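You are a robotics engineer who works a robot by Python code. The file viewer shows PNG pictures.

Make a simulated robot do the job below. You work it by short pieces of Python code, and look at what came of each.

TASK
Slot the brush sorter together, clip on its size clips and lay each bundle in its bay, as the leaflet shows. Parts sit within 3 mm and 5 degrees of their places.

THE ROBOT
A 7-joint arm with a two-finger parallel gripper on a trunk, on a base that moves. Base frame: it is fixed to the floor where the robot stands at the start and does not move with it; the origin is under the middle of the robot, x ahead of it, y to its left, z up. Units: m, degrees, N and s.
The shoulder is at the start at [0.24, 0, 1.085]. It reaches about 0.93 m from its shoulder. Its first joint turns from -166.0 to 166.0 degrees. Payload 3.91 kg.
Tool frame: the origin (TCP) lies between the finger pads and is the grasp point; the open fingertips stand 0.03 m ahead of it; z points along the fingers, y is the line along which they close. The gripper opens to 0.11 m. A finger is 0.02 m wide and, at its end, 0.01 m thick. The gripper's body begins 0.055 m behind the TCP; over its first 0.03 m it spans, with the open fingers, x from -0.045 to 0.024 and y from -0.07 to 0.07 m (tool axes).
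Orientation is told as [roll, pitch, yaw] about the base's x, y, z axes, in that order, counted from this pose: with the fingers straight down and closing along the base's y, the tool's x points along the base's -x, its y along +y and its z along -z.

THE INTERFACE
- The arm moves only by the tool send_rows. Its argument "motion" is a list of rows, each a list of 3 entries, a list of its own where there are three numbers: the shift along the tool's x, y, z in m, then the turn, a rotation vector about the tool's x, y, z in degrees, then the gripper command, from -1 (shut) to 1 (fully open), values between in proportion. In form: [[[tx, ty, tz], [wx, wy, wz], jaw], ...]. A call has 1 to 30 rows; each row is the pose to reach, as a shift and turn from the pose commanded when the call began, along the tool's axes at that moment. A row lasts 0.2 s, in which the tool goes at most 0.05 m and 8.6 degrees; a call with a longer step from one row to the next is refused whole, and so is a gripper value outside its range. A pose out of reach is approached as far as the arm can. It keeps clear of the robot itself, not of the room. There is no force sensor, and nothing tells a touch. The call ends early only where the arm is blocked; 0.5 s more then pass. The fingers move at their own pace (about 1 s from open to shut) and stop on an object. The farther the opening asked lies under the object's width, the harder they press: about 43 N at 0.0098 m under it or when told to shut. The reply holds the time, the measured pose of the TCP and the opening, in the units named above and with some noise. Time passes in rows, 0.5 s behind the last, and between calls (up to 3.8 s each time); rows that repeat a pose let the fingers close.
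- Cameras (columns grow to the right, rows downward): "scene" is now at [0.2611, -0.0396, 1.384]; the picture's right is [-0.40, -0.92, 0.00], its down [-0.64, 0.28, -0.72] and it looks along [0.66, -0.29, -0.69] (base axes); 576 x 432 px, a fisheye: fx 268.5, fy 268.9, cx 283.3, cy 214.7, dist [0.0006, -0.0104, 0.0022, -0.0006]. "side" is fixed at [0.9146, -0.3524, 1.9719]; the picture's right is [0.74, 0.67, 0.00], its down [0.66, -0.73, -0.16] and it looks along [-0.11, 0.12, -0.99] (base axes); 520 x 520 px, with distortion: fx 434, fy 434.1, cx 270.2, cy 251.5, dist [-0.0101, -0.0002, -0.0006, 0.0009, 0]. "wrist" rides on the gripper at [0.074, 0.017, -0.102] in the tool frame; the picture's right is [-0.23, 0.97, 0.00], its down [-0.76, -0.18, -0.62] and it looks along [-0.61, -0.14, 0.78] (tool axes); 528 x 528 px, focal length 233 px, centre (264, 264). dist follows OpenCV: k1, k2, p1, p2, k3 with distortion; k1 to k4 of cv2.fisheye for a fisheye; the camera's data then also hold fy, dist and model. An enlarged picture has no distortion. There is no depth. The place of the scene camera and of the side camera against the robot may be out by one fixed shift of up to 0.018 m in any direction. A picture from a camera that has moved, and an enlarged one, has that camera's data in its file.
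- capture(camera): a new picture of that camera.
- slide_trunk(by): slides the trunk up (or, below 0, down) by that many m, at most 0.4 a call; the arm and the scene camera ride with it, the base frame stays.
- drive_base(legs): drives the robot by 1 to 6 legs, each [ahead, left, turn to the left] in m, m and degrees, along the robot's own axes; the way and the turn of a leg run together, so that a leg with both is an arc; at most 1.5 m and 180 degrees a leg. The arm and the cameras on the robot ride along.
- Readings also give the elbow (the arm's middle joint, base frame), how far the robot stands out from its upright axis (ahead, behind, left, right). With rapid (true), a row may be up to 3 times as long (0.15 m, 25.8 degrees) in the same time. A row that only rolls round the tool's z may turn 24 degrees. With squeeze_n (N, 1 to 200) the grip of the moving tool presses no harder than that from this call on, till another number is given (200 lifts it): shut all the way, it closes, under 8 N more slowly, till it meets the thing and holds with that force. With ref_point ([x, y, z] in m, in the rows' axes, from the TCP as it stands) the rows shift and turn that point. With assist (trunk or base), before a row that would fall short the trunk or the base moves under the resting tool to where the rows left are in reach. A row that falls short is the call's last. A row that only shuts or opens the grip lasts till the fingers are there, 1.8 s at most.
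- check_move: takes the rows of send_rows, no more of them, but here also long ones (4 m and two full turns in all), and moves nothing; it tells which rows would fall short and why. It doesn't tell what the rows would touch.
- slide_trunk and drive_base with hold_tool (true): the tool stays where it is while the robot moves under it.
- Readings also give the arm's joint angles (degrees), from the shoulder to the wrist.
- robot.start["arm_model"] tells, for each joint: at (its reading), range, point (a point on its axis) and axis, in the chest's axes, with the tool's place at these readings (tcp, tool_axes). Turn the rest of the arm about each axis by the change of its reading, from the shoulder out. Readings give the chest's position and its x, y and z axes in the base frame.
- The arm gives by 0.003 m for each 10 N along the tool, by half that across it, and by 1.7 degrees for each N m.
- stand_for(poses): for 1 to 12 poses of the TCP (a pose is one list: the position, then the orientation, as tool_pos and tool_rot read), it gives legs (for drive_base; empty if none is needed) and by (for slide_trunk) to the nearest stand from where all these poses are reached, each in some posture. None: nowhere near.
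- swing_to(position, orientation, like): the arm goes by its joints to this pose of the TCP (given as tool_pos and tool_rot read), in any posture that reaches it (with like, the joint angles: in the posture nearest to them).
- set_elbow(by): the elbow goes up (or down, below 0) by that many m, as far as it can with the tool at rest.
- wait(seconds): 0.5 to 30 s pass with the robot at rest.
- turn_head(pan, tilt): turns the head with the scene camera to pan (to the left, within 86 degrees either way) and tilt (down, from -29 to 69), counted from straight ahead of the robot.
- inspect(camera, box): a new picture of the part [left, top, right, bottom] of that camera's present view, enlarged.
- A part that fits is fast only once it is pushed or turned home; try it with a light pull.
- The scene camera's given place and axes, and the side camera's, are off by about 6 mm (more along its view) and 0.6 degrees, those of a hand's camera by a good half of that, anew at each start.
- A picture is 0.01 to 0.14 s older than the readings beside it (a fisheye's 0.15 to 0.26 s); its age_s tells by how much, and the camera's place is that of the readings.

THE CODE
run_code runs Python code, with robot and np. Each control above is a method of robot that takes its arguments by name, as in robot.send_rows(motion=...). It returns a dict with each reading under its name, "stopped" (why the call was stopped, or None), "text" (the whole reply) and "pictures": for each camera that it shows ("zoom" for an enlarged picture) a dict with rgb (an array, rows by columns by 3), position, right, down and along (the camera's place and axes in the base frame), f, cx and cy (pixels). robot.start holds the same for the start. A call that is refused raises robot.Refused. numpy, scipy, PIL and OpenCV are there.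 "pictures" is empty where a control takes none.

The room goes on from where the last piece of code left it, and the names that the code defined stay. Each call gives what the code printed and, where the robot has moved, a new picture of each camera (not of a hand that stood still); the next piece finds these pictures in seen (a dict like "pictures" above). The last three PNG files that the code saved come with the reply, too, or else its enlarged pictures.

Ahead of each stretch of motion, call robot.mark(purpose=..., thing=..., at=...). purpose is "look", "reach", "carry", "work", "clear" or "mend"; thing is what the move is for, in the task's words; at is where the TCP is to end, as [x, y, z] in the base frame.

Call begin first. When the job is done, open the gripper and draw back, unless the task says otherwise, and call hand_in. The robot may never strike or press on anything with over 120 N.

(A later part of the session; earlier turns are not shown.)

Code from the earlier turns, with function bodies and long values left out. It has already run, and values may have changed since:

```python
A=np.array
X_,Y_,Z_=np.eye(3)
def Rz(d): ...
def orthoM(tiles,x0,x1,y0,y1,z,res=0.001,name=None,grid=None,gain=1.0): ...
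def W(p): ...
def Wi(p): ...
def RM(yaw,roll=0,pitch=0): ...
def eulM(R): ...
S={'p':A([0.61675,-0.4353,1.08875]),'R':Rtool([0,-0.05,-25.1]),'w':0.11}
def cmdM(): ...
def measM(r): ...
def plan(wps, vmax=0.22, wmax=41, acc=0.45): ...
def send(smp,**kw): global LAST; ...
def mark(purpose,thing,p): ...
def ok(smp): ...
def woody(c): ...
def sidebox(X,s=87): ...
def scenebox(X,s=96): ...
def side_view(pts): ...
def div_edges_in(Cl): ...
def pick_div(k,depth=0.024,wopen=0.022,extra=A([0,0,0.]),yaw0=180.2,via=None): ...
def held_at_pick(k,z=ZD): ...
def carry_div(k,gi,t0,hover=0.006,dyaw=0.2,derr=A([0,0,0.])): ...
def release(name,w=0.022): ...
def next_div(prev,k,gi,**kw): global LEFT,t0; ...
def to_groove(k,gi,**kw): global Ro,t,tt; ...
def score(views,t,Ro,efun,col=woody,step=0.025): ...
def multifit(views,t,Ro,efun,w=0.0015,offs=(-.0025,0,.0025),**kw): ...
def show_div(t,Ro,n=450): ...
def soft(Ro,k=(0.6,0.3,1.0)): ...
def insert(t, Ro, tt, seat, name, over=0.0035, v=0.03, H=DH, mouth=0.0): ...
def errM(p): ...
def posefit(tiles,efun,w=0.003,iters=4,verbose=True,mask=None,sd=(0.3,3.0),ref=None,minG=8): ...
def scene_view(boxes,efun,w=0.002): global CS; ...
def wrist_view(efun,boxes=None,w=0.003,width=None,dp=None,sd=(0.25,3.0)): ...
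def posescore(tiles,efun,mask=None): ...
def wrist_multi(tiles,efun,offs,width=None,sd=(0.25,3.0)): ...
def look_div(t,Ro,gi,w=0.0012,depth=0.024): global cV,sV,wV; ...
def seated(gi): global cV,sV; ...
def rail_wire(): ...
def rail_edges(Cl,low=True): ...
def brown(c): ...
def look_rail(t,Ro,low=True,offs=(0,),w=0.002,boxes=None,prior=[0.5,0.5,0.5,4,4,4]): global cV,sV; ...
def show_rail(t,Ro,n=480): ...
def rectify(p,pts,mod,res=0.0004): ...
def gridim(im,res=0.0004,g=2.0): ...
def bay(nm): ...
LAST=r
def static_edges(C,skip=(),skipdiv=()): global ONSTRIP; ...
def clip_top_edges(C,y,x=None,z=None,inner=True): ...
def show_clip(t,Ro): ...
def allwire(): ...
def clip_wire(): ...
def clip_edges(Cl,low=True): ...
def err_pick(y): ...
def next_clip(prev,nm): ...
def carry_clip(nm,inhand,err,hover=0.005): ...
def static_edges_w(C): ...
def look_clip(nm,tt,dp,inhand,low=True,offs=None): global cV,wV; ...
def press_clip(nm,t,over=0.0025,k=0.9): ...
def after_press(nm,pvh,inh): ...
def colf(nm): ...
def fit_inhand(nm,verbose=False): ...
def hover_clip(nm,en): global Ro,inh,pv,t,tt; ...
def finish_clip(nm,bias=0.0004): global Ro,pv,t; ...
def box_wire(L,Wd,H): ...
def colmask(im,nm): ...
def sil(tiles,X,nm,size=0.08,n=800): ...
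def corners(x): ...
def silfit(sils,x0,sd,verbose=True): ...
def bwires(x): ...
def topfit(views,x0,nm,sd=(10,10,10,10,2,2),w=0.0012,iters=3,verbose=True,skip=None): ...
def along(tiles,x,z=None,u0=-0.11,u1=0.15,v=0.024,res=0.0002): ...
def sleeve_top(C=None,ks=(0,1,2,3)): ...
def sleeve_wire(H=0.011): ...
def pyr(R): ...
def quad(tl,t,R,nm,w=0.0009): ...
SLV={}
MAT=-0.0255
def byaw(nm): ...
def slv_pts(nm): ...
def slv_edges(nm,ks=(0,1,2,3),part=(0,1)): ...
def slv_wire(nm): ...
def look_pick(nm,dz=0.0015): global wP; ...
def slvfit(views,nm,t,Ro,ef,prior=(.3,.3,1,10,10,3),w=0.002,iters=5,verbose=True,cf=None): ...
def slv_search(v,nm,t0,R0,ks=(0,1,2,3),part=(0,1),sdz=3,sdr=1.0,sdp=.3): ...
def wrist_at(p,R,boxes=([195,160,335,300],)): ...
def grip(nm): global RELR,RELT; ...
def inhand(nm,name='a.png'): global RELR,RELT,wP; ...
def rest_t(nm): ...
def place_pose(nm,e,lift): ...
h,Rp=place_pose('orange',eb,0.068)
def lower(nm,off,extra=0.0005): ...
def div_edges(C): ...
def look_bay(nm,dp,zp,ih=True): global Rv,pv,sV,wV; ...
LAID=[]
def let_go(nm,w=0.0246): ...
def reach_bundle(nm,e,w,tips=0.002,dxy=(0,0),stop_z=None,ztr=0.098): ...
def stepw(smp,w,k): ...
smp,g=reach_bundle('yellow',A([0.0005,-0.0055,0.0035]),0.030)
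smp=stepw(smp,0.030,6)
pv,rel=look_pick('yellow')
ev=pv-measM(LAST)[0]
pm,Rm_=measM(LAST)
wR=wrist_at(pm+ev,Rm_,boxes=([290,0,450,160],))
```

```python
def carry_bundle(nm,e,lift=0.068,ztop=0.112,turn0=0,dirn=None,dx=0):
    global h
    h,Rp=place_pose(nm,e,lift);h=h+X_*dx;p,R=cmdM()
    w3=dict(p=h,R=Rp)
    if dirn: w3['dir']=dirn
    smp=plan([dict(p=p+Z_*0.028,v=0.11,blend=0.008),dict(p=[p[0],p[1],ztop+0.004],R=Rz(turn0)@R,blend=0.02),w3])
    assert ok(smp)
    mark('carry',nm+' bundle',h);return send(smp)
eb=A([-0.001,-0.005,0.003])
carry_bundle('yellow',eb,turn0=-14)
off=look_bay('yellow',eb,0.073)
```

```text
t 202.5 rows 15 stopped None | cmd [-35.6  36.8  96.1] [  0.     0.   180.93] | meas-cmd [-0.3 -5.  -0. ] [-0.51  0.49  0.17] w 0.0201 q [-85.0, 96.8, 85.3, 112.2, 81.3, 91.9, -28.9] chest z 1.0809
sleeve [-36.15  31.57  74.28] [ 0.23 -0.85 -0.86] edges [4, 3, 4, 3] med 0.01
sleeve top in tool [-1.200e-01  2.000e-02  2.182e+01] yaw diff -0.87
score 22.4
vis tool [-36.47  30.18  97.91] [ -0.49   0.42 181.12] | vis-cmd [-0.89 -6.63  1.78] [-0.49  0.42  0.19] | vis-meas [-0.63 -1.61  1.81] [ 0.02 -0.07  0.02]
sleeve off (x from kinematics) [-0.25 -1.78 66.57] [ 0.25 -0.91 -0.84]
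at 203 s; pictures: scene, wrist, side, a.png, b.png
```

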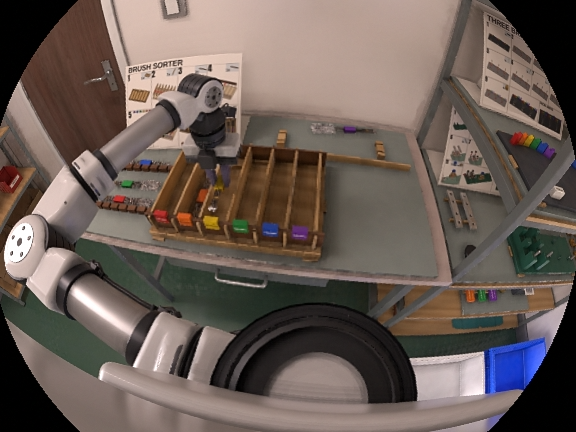

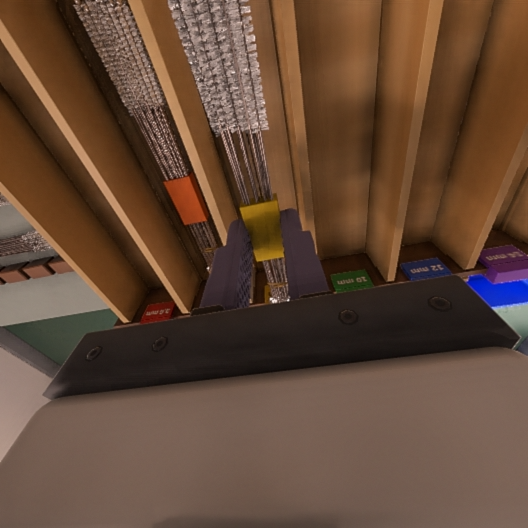

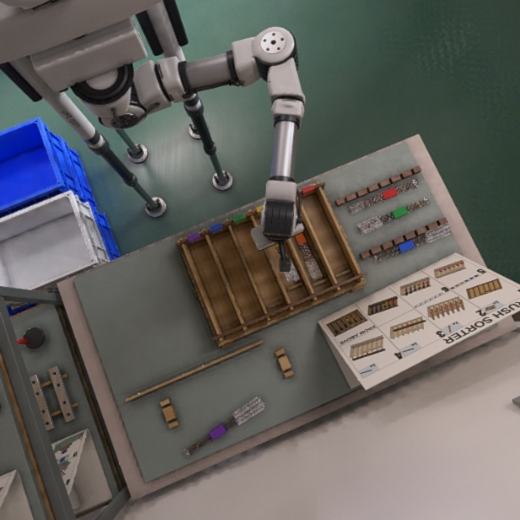

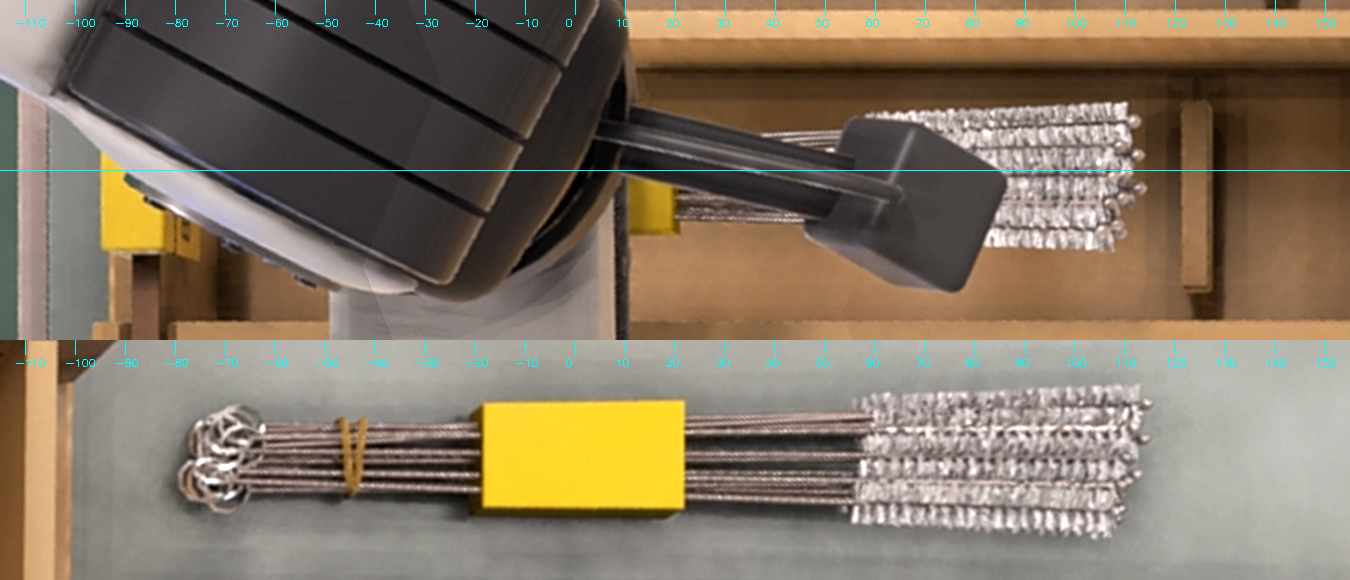

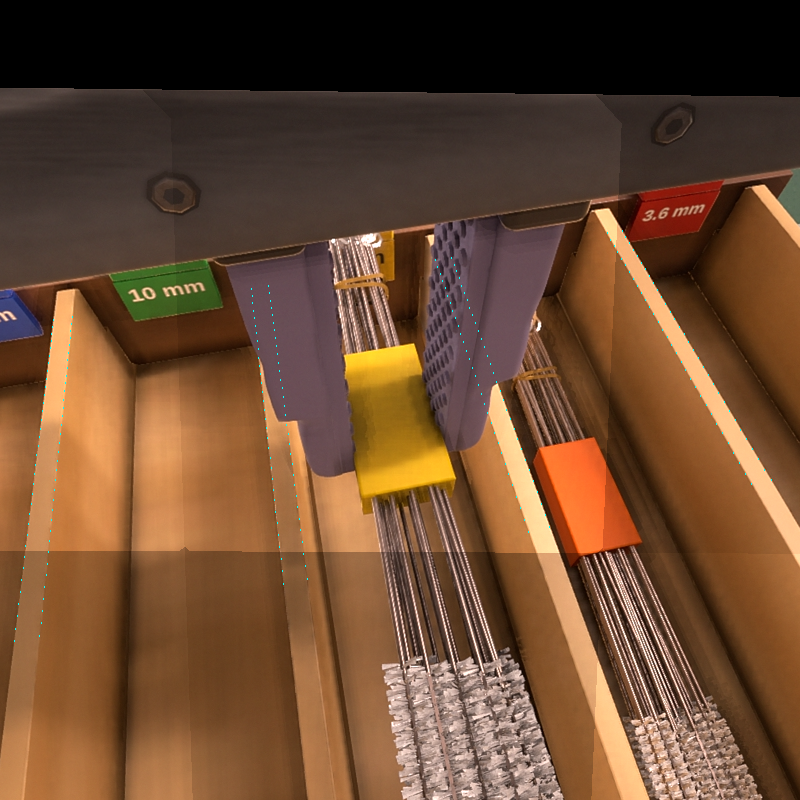

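```python
lower('yellow',[0.0002,-0.0015,0.0666],extra=0.0003)
off=look_bay('yellow',A([-0.001,-0.006,0.003]),0.006)
```

```text
t 204.1 rows 6 stopped None | cmd [-35.8  38.3  29.2] [  0.     0.   180.93] | meas-cmd [-0.7 -3.2  0.6] [-0.51  0.39  0.37] w 0.0201 q [-85.3, 92.4, 92.2, 113.0, 88.0, 87.1, -28.9] chest z 1.0809
sleeve [-36.74  34.92   8.03] [ 0.37 -0.97 -0.89] edges [3, 3, 7, 3] med 0.05
sleeve top in tool [-8.000e-02  1.000e-02  2.178e+01] yaw diff -0.93
score 15.1
vis tool [-36.84  33.69  32.9 ] [ -0.49   0.45 181.1 ] | vis-cmd [-1.05 -4.61  3.67] [-0.49  0.45  0.17] | vis-meas [-0.33 -1.43  3.1 ] [ 0.02  0.06 -0.2 ]
sleeve off (x from kinematics) [-0.59  1.75  1.6 ] [ 0.17 -0.91 -0.88]
at 204 s; pictures: scene, wrist, side, a.png, b.png
```

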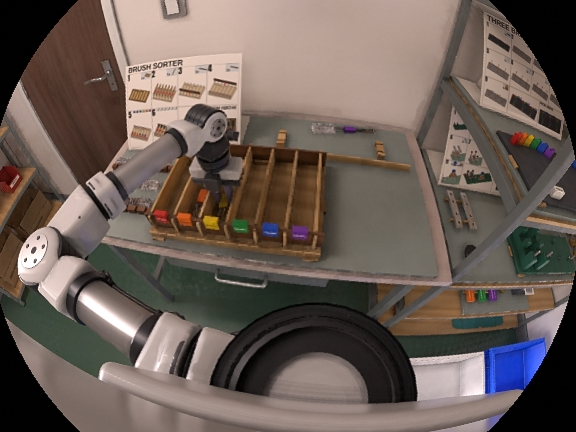

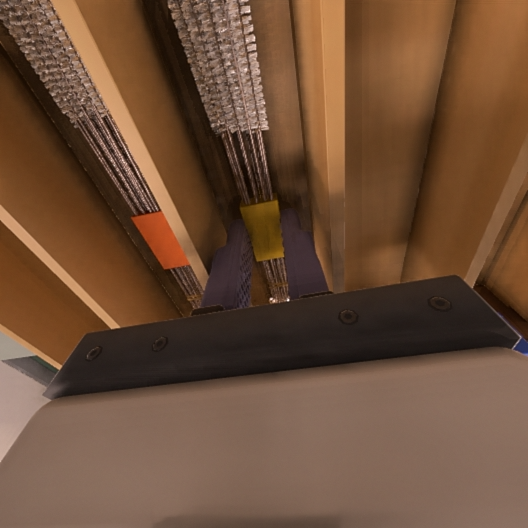

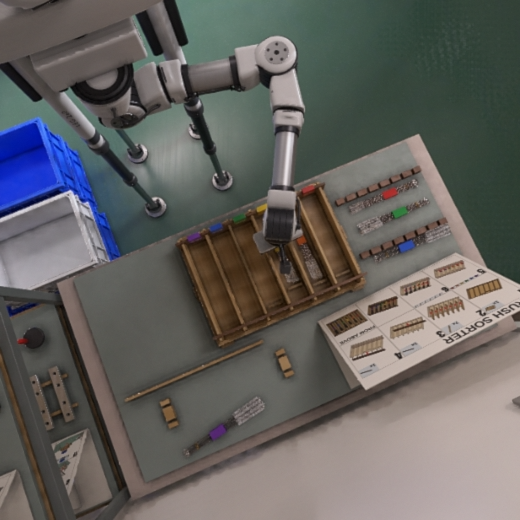

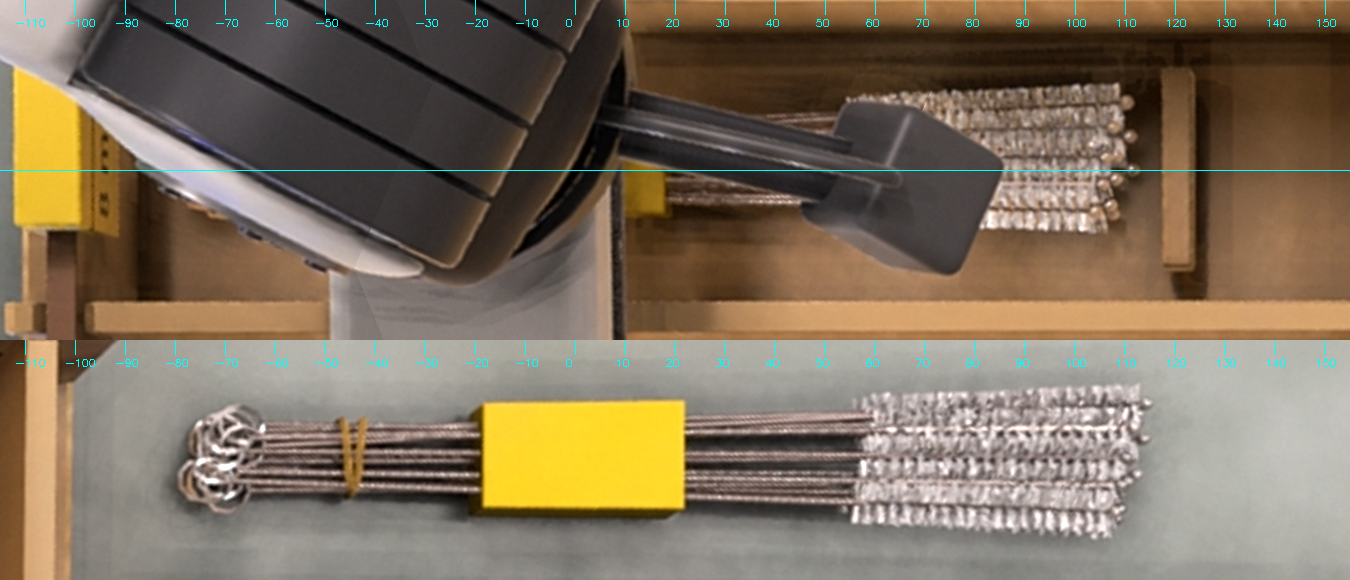

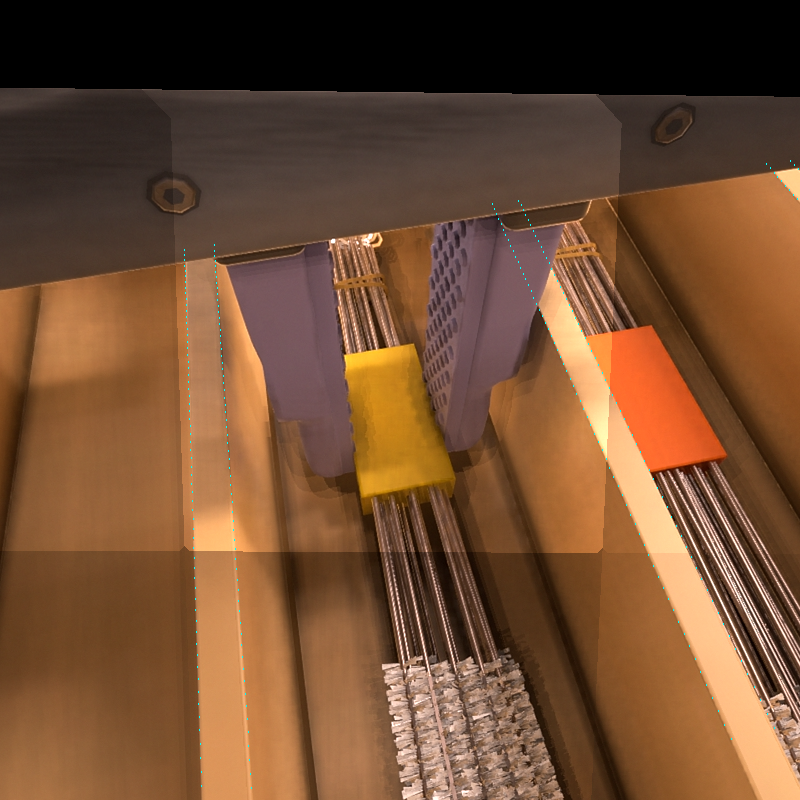

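```python
def settle(nm,d):
    p,R=cmdM();d=A(d,float);mark('carry',nm+' bundle',p+d)
    return send([(p+d*[1,1,0.3],R,0.0),(p+d,R,0.0)])
settle('yellow',[0.0008,-0.0017,-0.0018])
off=look_bay('yellow',A([-0.001,-0.0045,0.0035]),0.005)
```

```text
t 204.8 rows 2 stopped None | cmd [-35.   36.6  27.4] [  0.     0.   180.93] | meas-cmd [-0.8 -2.   2.2] [-0.4   0.09 -0.03] w 0.0201 q [-85.2, 92.4, 92.3, 113.0, 88.3, 86.9, -28.8] chest z 1.081
sleeve [-35.92  34.4    7.84] [-0.03 -1.28 -0.83] edges [3, 3, 7, 3] med 0.05
sleeve top in tool [-8.000e-02  1.000e-02  2.176e+01] yaw diff -0.93
score 12.6
vis tool [-35.94  32.86  32.35] [-4.4000e-01  7.0000e-02  1.8085e+02] | vis-cmd [-0.95 -3.75  4.92] [-0.44  0.07 -0.08] | vis-meas [-0.12 -1.7   2.75] [-0.04 -0.02 -0.05]
sleeve off (x from kinematics) [0.46 0.93 1.07] [-0.07 -1.31 -0.88]
at 205 s; pictures: scene, wrist, side, a.png, b.png
```

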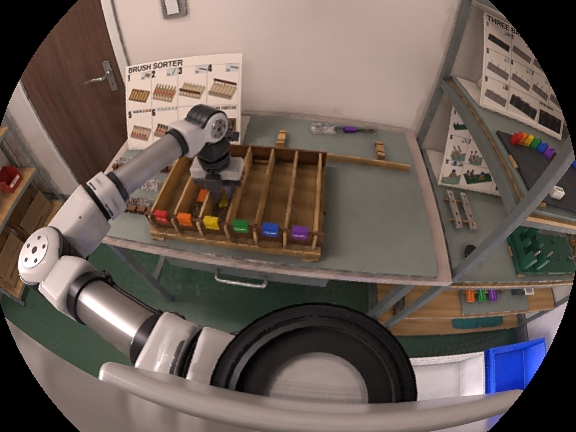

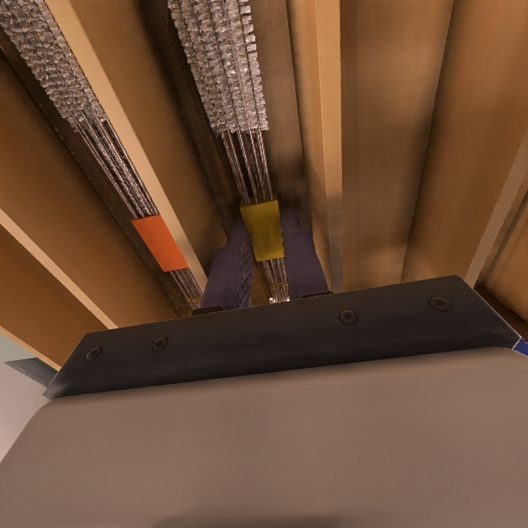

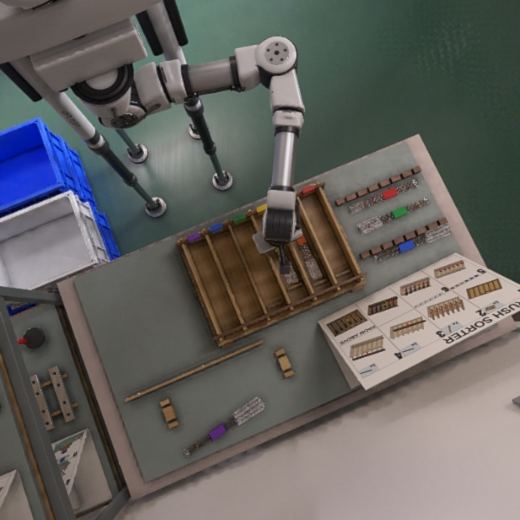

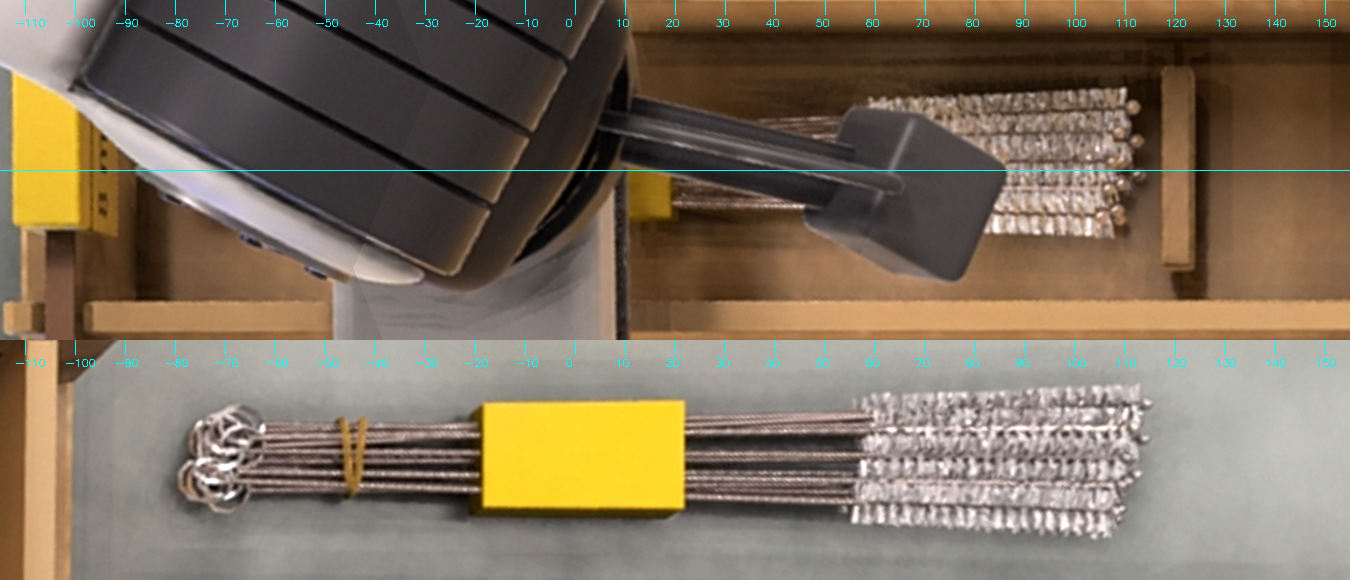

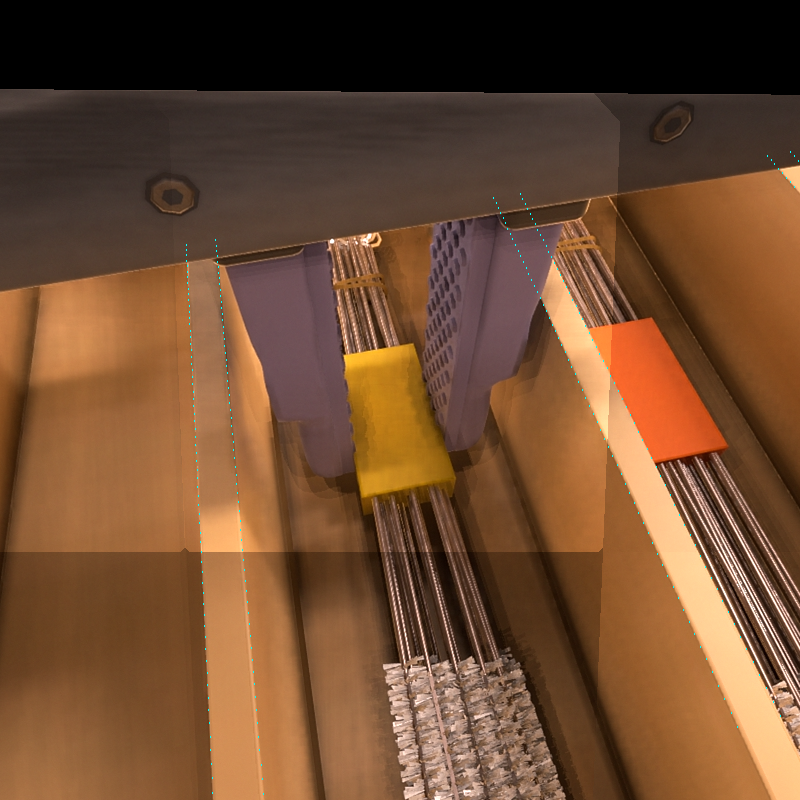

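```python
let_go('yellow')
smp,g=reach_bundle('red',A([-0.0015,-0.0058,0.002]),0.0246,dxy=(0.0003,0),stop_z=0.021)
assert ok(smp)
mark('reach','red bundle',g);r=send(smp)
pv,rel=look_pick('red')
```

```text
t 205.6 rows 1 stopped None | cmd [-35.   36.6  27.4] [  0.     0.   180.93] | meas-cmd [-0.9 -1.5  2. ] [-0.4   0.09 -0.03] w 0.0253 q [-85.2, 92.3, 92.4, 113.0, 88.4, 86.8, -28.8] chest z 1.0809
t 209.8 rows 19 stopped None | cmd [-46.8 381.7  23.5] [ 0.    0.   90.39] | meas-cmd [-0.4 -3.2 -0.2] [-0.4   0.3  -0.09] w 0.0253 q [-80.1, 88.6, 89.9, 49.2, 90.9, 89.6, 120.4] chest z 1.0828
sleeve [-48.72 379.99 -16.53] [-9.002e+01 -1.900e-01 -3.000e-02] edges [7, 3, 7, 3] med 0.01
true tool [-47.08 374.35  24.59] true-cmd [-0.3  -7.33  1.09] | sleeve top in tool [-1.82  1.28 41.33] yaw diff -0.32 | tips over mat 20.09
at 210 s; pictures: scene, wrist, side, a.png
```

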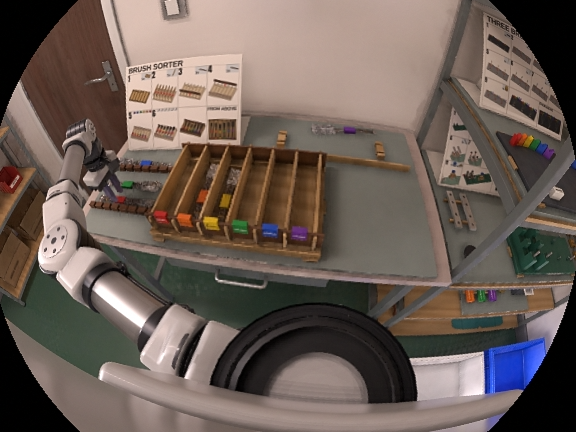

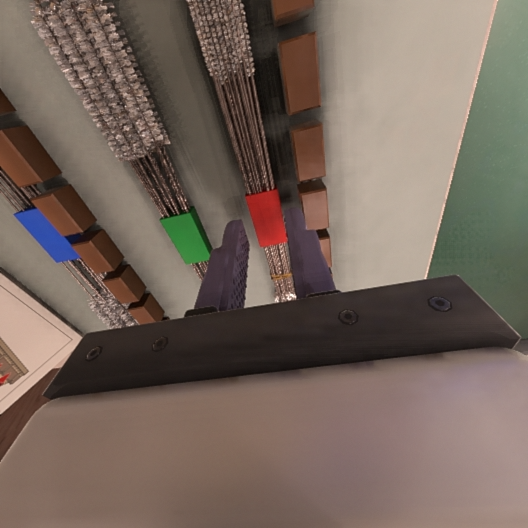

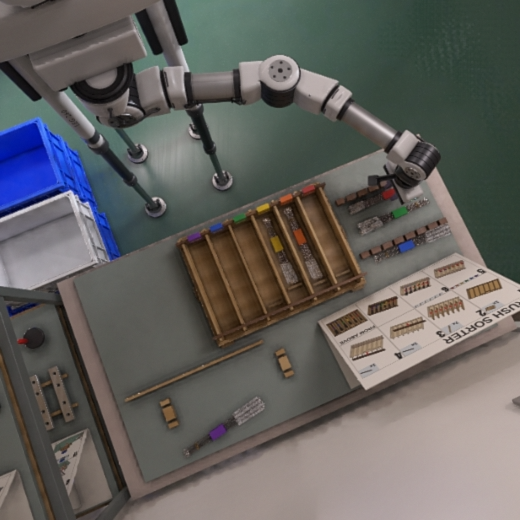

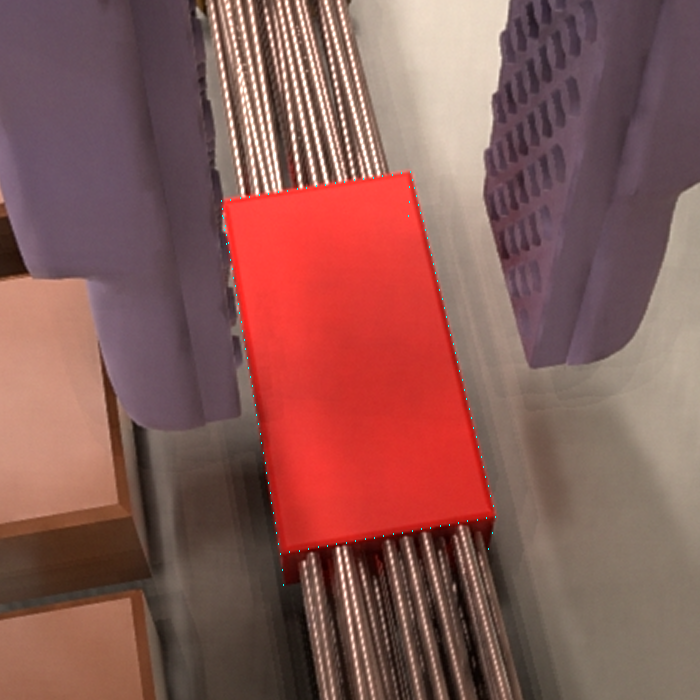

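```python
p,R=cmdM();d=A([-0.0007,0.0012,-0.0192])
mark('reach','red bundle',p+d)
r=send(plan([dict(p=p+d*[1,1,0.2],v=0.02,blend=0.001),dict(p=p+d,v=0.03)]))
pv,rel=look_pick('red')
```

```text
t 211.0 rows 4 stopped None | cmd [-47.5 382.9   4.3] [ 0.    0.   90.39] | meas-cmd [-1.9 -1.9 -1. ] [-0.5   0.3  -0.09] w 0.0253 q [-80.0, 87.1, 90.6, 48.6, 91.5, 88.1, 120.9] chest z 1.0828
sleeve [-49.84 380.94 -17.12] [-9.003e+01 -2.500e-01 -3.000e-02] edges [7, 3, 7, 3] med 0.02
true tool [-48.14 375.91   5.17] true-cmd [-0.65 -6.96  0.87] | sleeve top in tool [-0.15  0.33 21.92] yaw diff -0.33 | tips over mat 0.67
at 211 s; pictures: scene, wrist, side, a.png
```

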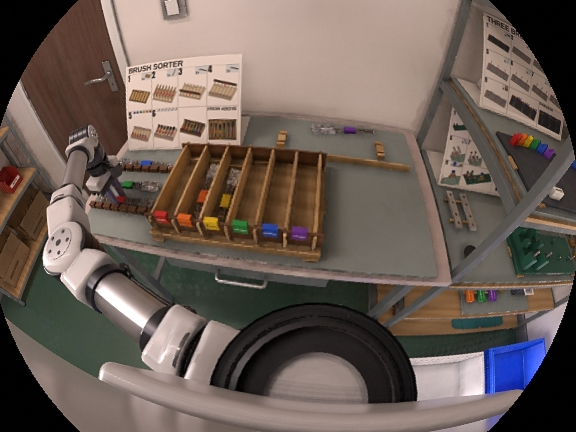

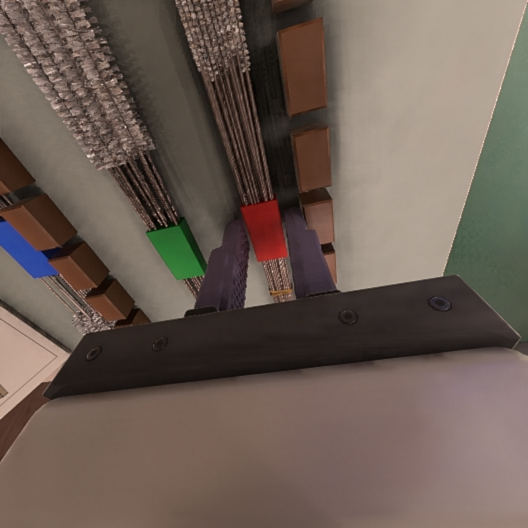

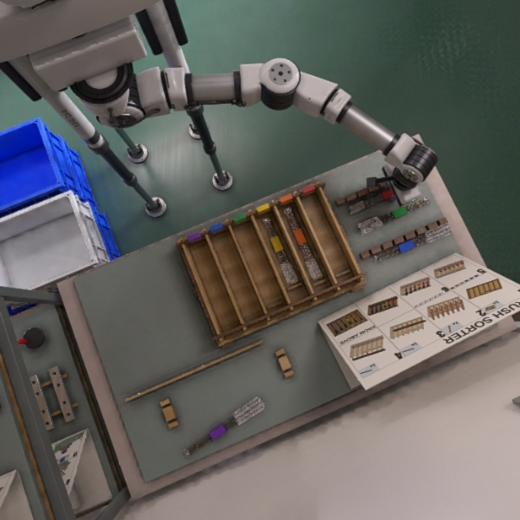

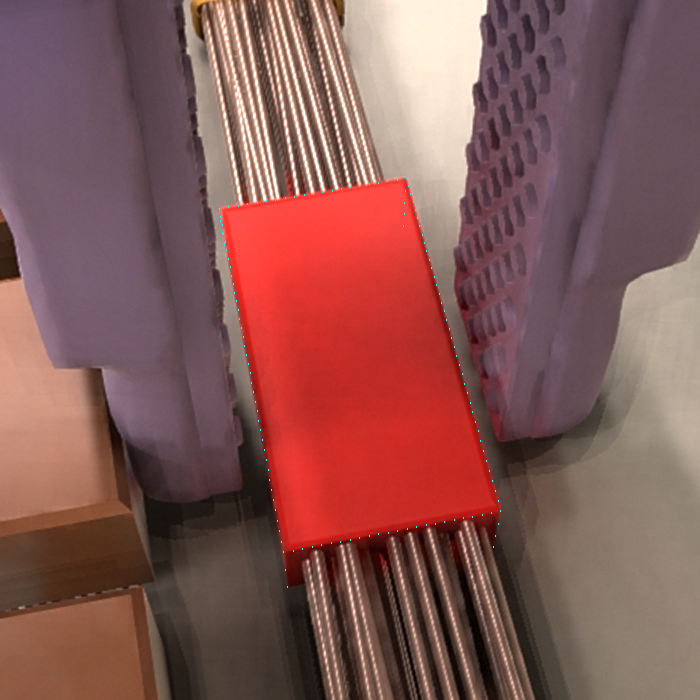

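```python
RELT=A([rel[0],0,rel[2]]);RELR=measM(LAST)[1].T@SLV['red']['R']
grip('red')
assert 0.0185<LAST['width']<0.022
eb=A([-0.001,-0.0058,0.0025])
carry_bundle('red',eb,turn0=14,ztop=0.104)
off=look_bay('red',eb,0.072)
```

```text
t 211.5 rows 1 stopped None | cmd [-47.5 382.9   4.3] [ 0.    0.   90.39] | meas-cmd [-1.9 -1.8 -1. ] [-0.5   0.2  -0.09] w 0.0193 q [-80.0, 87.1, 90.6, 48.6, 91.5, 88.1, 120.9] chest z 1.0828
sleeve [-49.72 381.02 -18.82] [-8.993e+01 -1.200e-01 -7.000e-02] edges [3, 3, 7, 3] med 0.04
sleeve top in tool [-0.14  0.22 22.12] yaw diff -0.23
t 215.0 rows 15 stopped None | cmd [-26.4 164.8  96.4] [  0.     0.   180.23] | meas-cmd [-0.7 -3.   2.2] [-0.4   0.1  -0.03] w 0.0193 q [-88.1, 94.6, 85.1, 95.0, 84.5, 94.4, -7.5] chest z 1.0806
sleeve [-27.31 161.47  76.38] [-0.17  0.5  -0.15] edges [3, 3, 7, 3] med 0.04
sleeve top in tool [-0.22  0.16 22.22] yaw diff -0.37
score 15.9
vis tool [-27.38 159.53  99.13] [-5.7000e-01  1.2000e-01  1.8018e+02] | vis-cmd [-1.02 -5.24  2.76] [-0.57  0.12 -0.05] | vis-meas [-0.33 -2.26  0.53] [-0.17  0.02 -0.02]
sleeve off (x from kinematics) [-0.15  0.39 68.16] [-0.2   0.51 -0.32]
at 215 s; pictures: scene, wrist, side, a.png, b.png
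```

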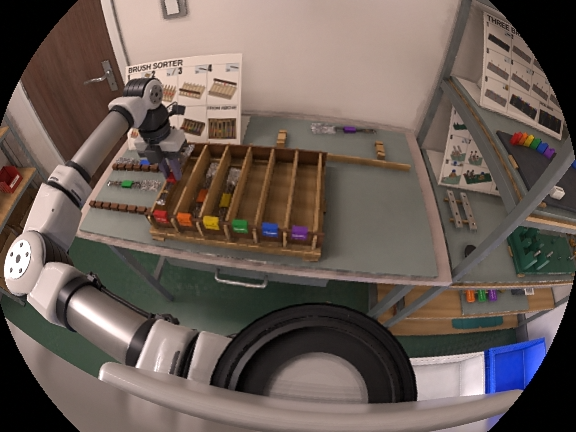

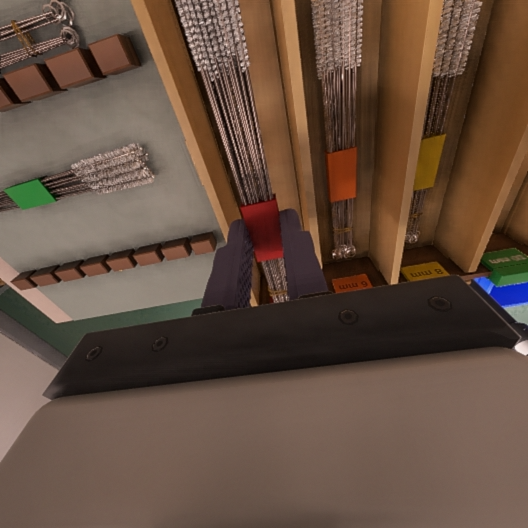

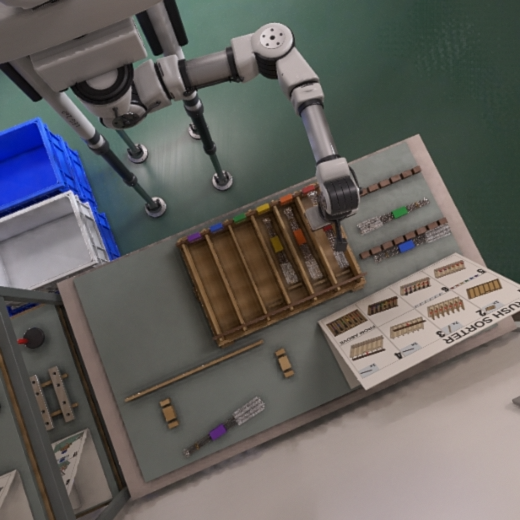

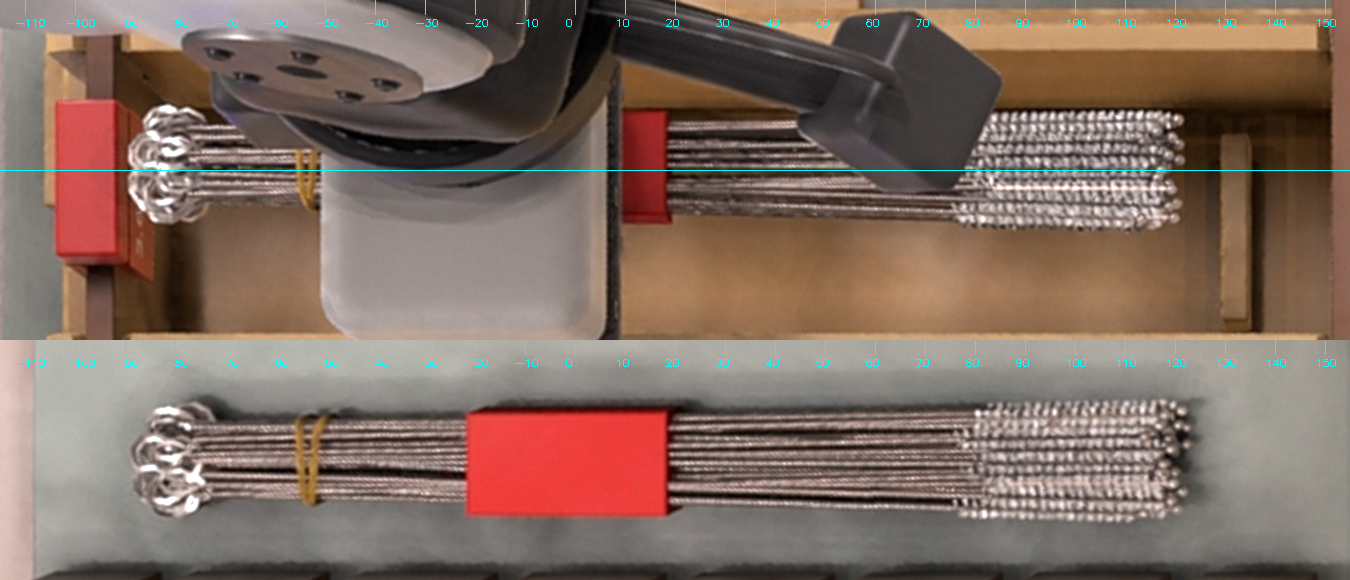

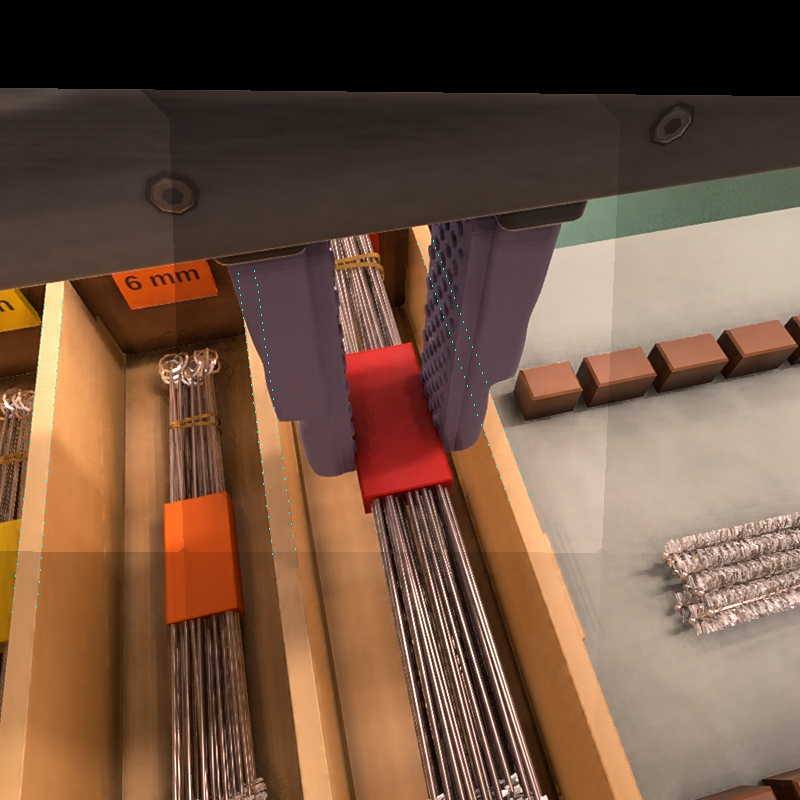

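```python
lower('red',[-0.0009,0.0008,0.0672],extra=0.0)
off=look_bay('red',A([-0.001,-0.005,0.003]),0.005)
```

```text
t 216.6 rows 6 stopped None | cmd [-25.5 164.   29.2] [  0.     0.   180.23] | meas-cmd [ 0.3 -2.   1.5] [-0.4  -0.   -0.13] w 0.0193 q [-88.0, 90.0, 90.6, 95.5, 89.6, 89.3, -7.7] chest z 1.0806
sleeve [-25.39 161.71   8.49] [-0.25  0.28 -0.12] edges [2, 3, 7, 3] med 0.03
sleeve top in tool [-0.22  0.14 22.22] yaw diff -0.35
score 10.3
vis tool [-26.41 158.81  33.  ] [-3.3000e-01 -2.0000e-02  1.8004e+02] | vis-cmd [-0.95 -5.15  3.83] [-0.33 -0.02 -0.19] | vis-meas [-1.24 -3.19  2.3 ] [ 0.07 -0.02 -0.06]
sleeve off (x from kinematics) [ 0.88 -0.2   2.03] [-0.31  0.27 -0.05]
at 217 s; pictures: scene, wrist, side, a.png, b.png
```

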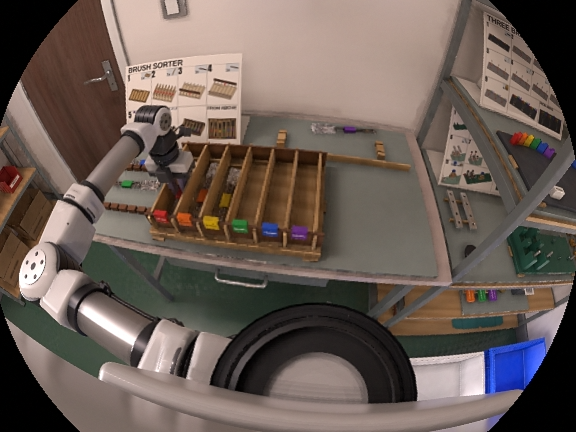

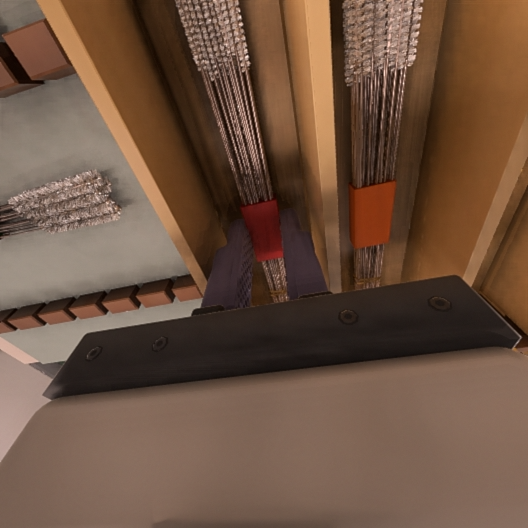

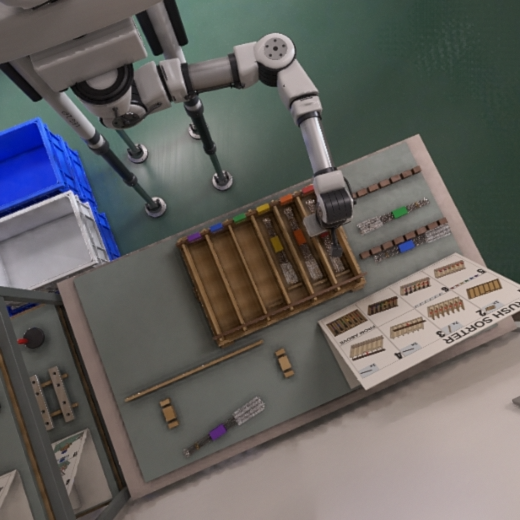

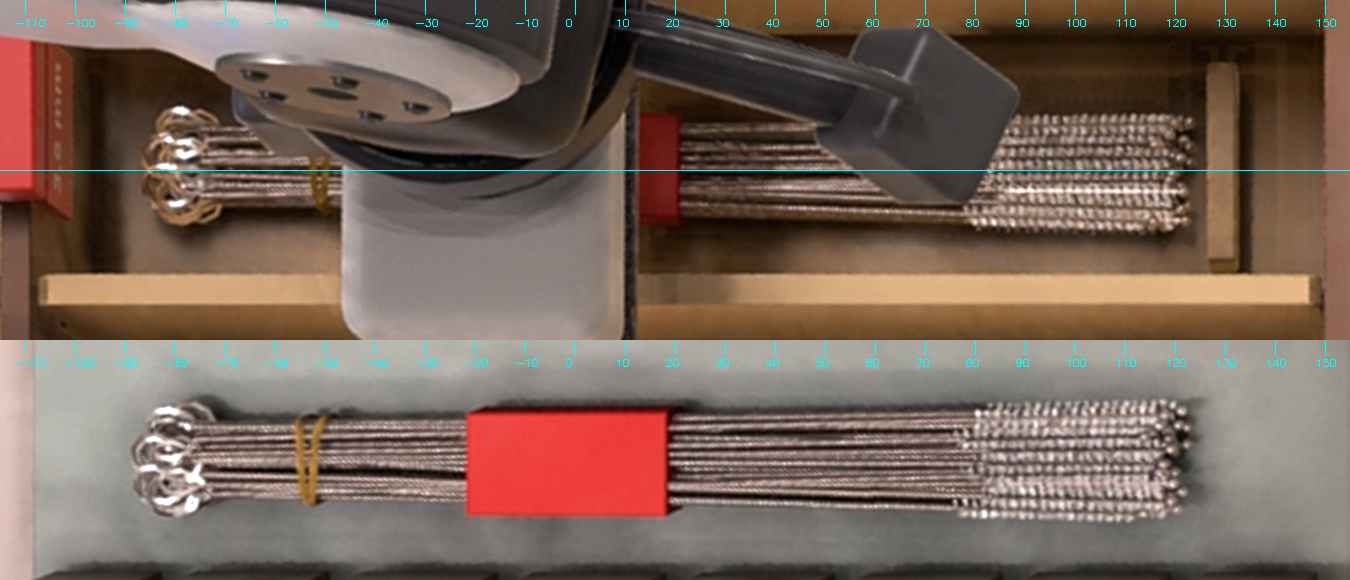

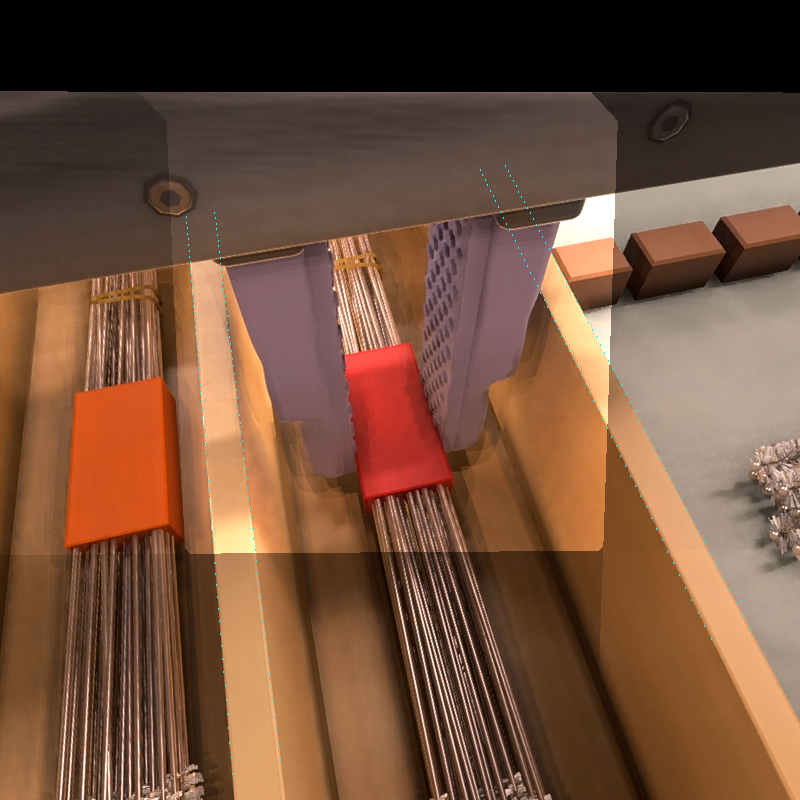

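```python
settle('red',[-0.0013,0.0,-0.0008])
off=look_bay('red',A([-0.001,-0.005,0.004]),0.005)
print(robot.stand_for(poses=[[*W([0.114,0.358,0.01]),0,0,65],[*W([0.343,-0.29,0.005]),0,0,76],[*W([-0.015,-0.155,0.03]),0,0,155]])['text'])
print(LAST['chest position'],Wi(LAST['chest position']),[k for k in LAST])
```

```text
t 217.3 rows 2 stopped None | cmd [-26.8 164.   28.4] [  0.     0.   180.23] | meas-cmd [-0.9 -3.   2. ] [-0.4  -0.2  -0.13] w 0.0193 q [-88.5, 90.0, 90.6, 96.2, 89.8, 89.1, -7.9] chest z 1.0806
sleeve [-27.83 160.63   8.13] [-0.22  0.1  -0.14] edges [2, 3, 7, 3] med 0.02
sleeve top in tool [-0.24  0.16 22.27] yaw diff -0.32
score 10.2
vis tool [-27.71 157.97  32.52] [ -0.31  -0.21 180.02] | vis-cmd [-0.95 -5.99  4.15] [-0.31 -0.21 -0.21] | vis-meas [-0.05 -2.98  2.12] [ 0.09 -0.01 -0.08]
sleeve off (x from kinematics) [-0.37 -1.06  1.49] [-0.3   0.09 -0.04]
legs: [[0.225, 0.075, 0.0]]
by: -0.2
[0.2352, -0.167, 1.0806] [-0.5363975  -0.18198164  0.2399    ] ['stopped', 'text', 't', 'tool_pos', 'tool_rot', 'width', 'joint angles', 'elbow', "joints allow a turn about the tool's z of", 'trunk travel left (down, up)', 'robot x, y, heading', 'stands out', 'chest position', 'chest axes', 'head pan, tilt', 'pictures']
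at 217 s; pictures: scene, wrist, side, a.png, b.png
```

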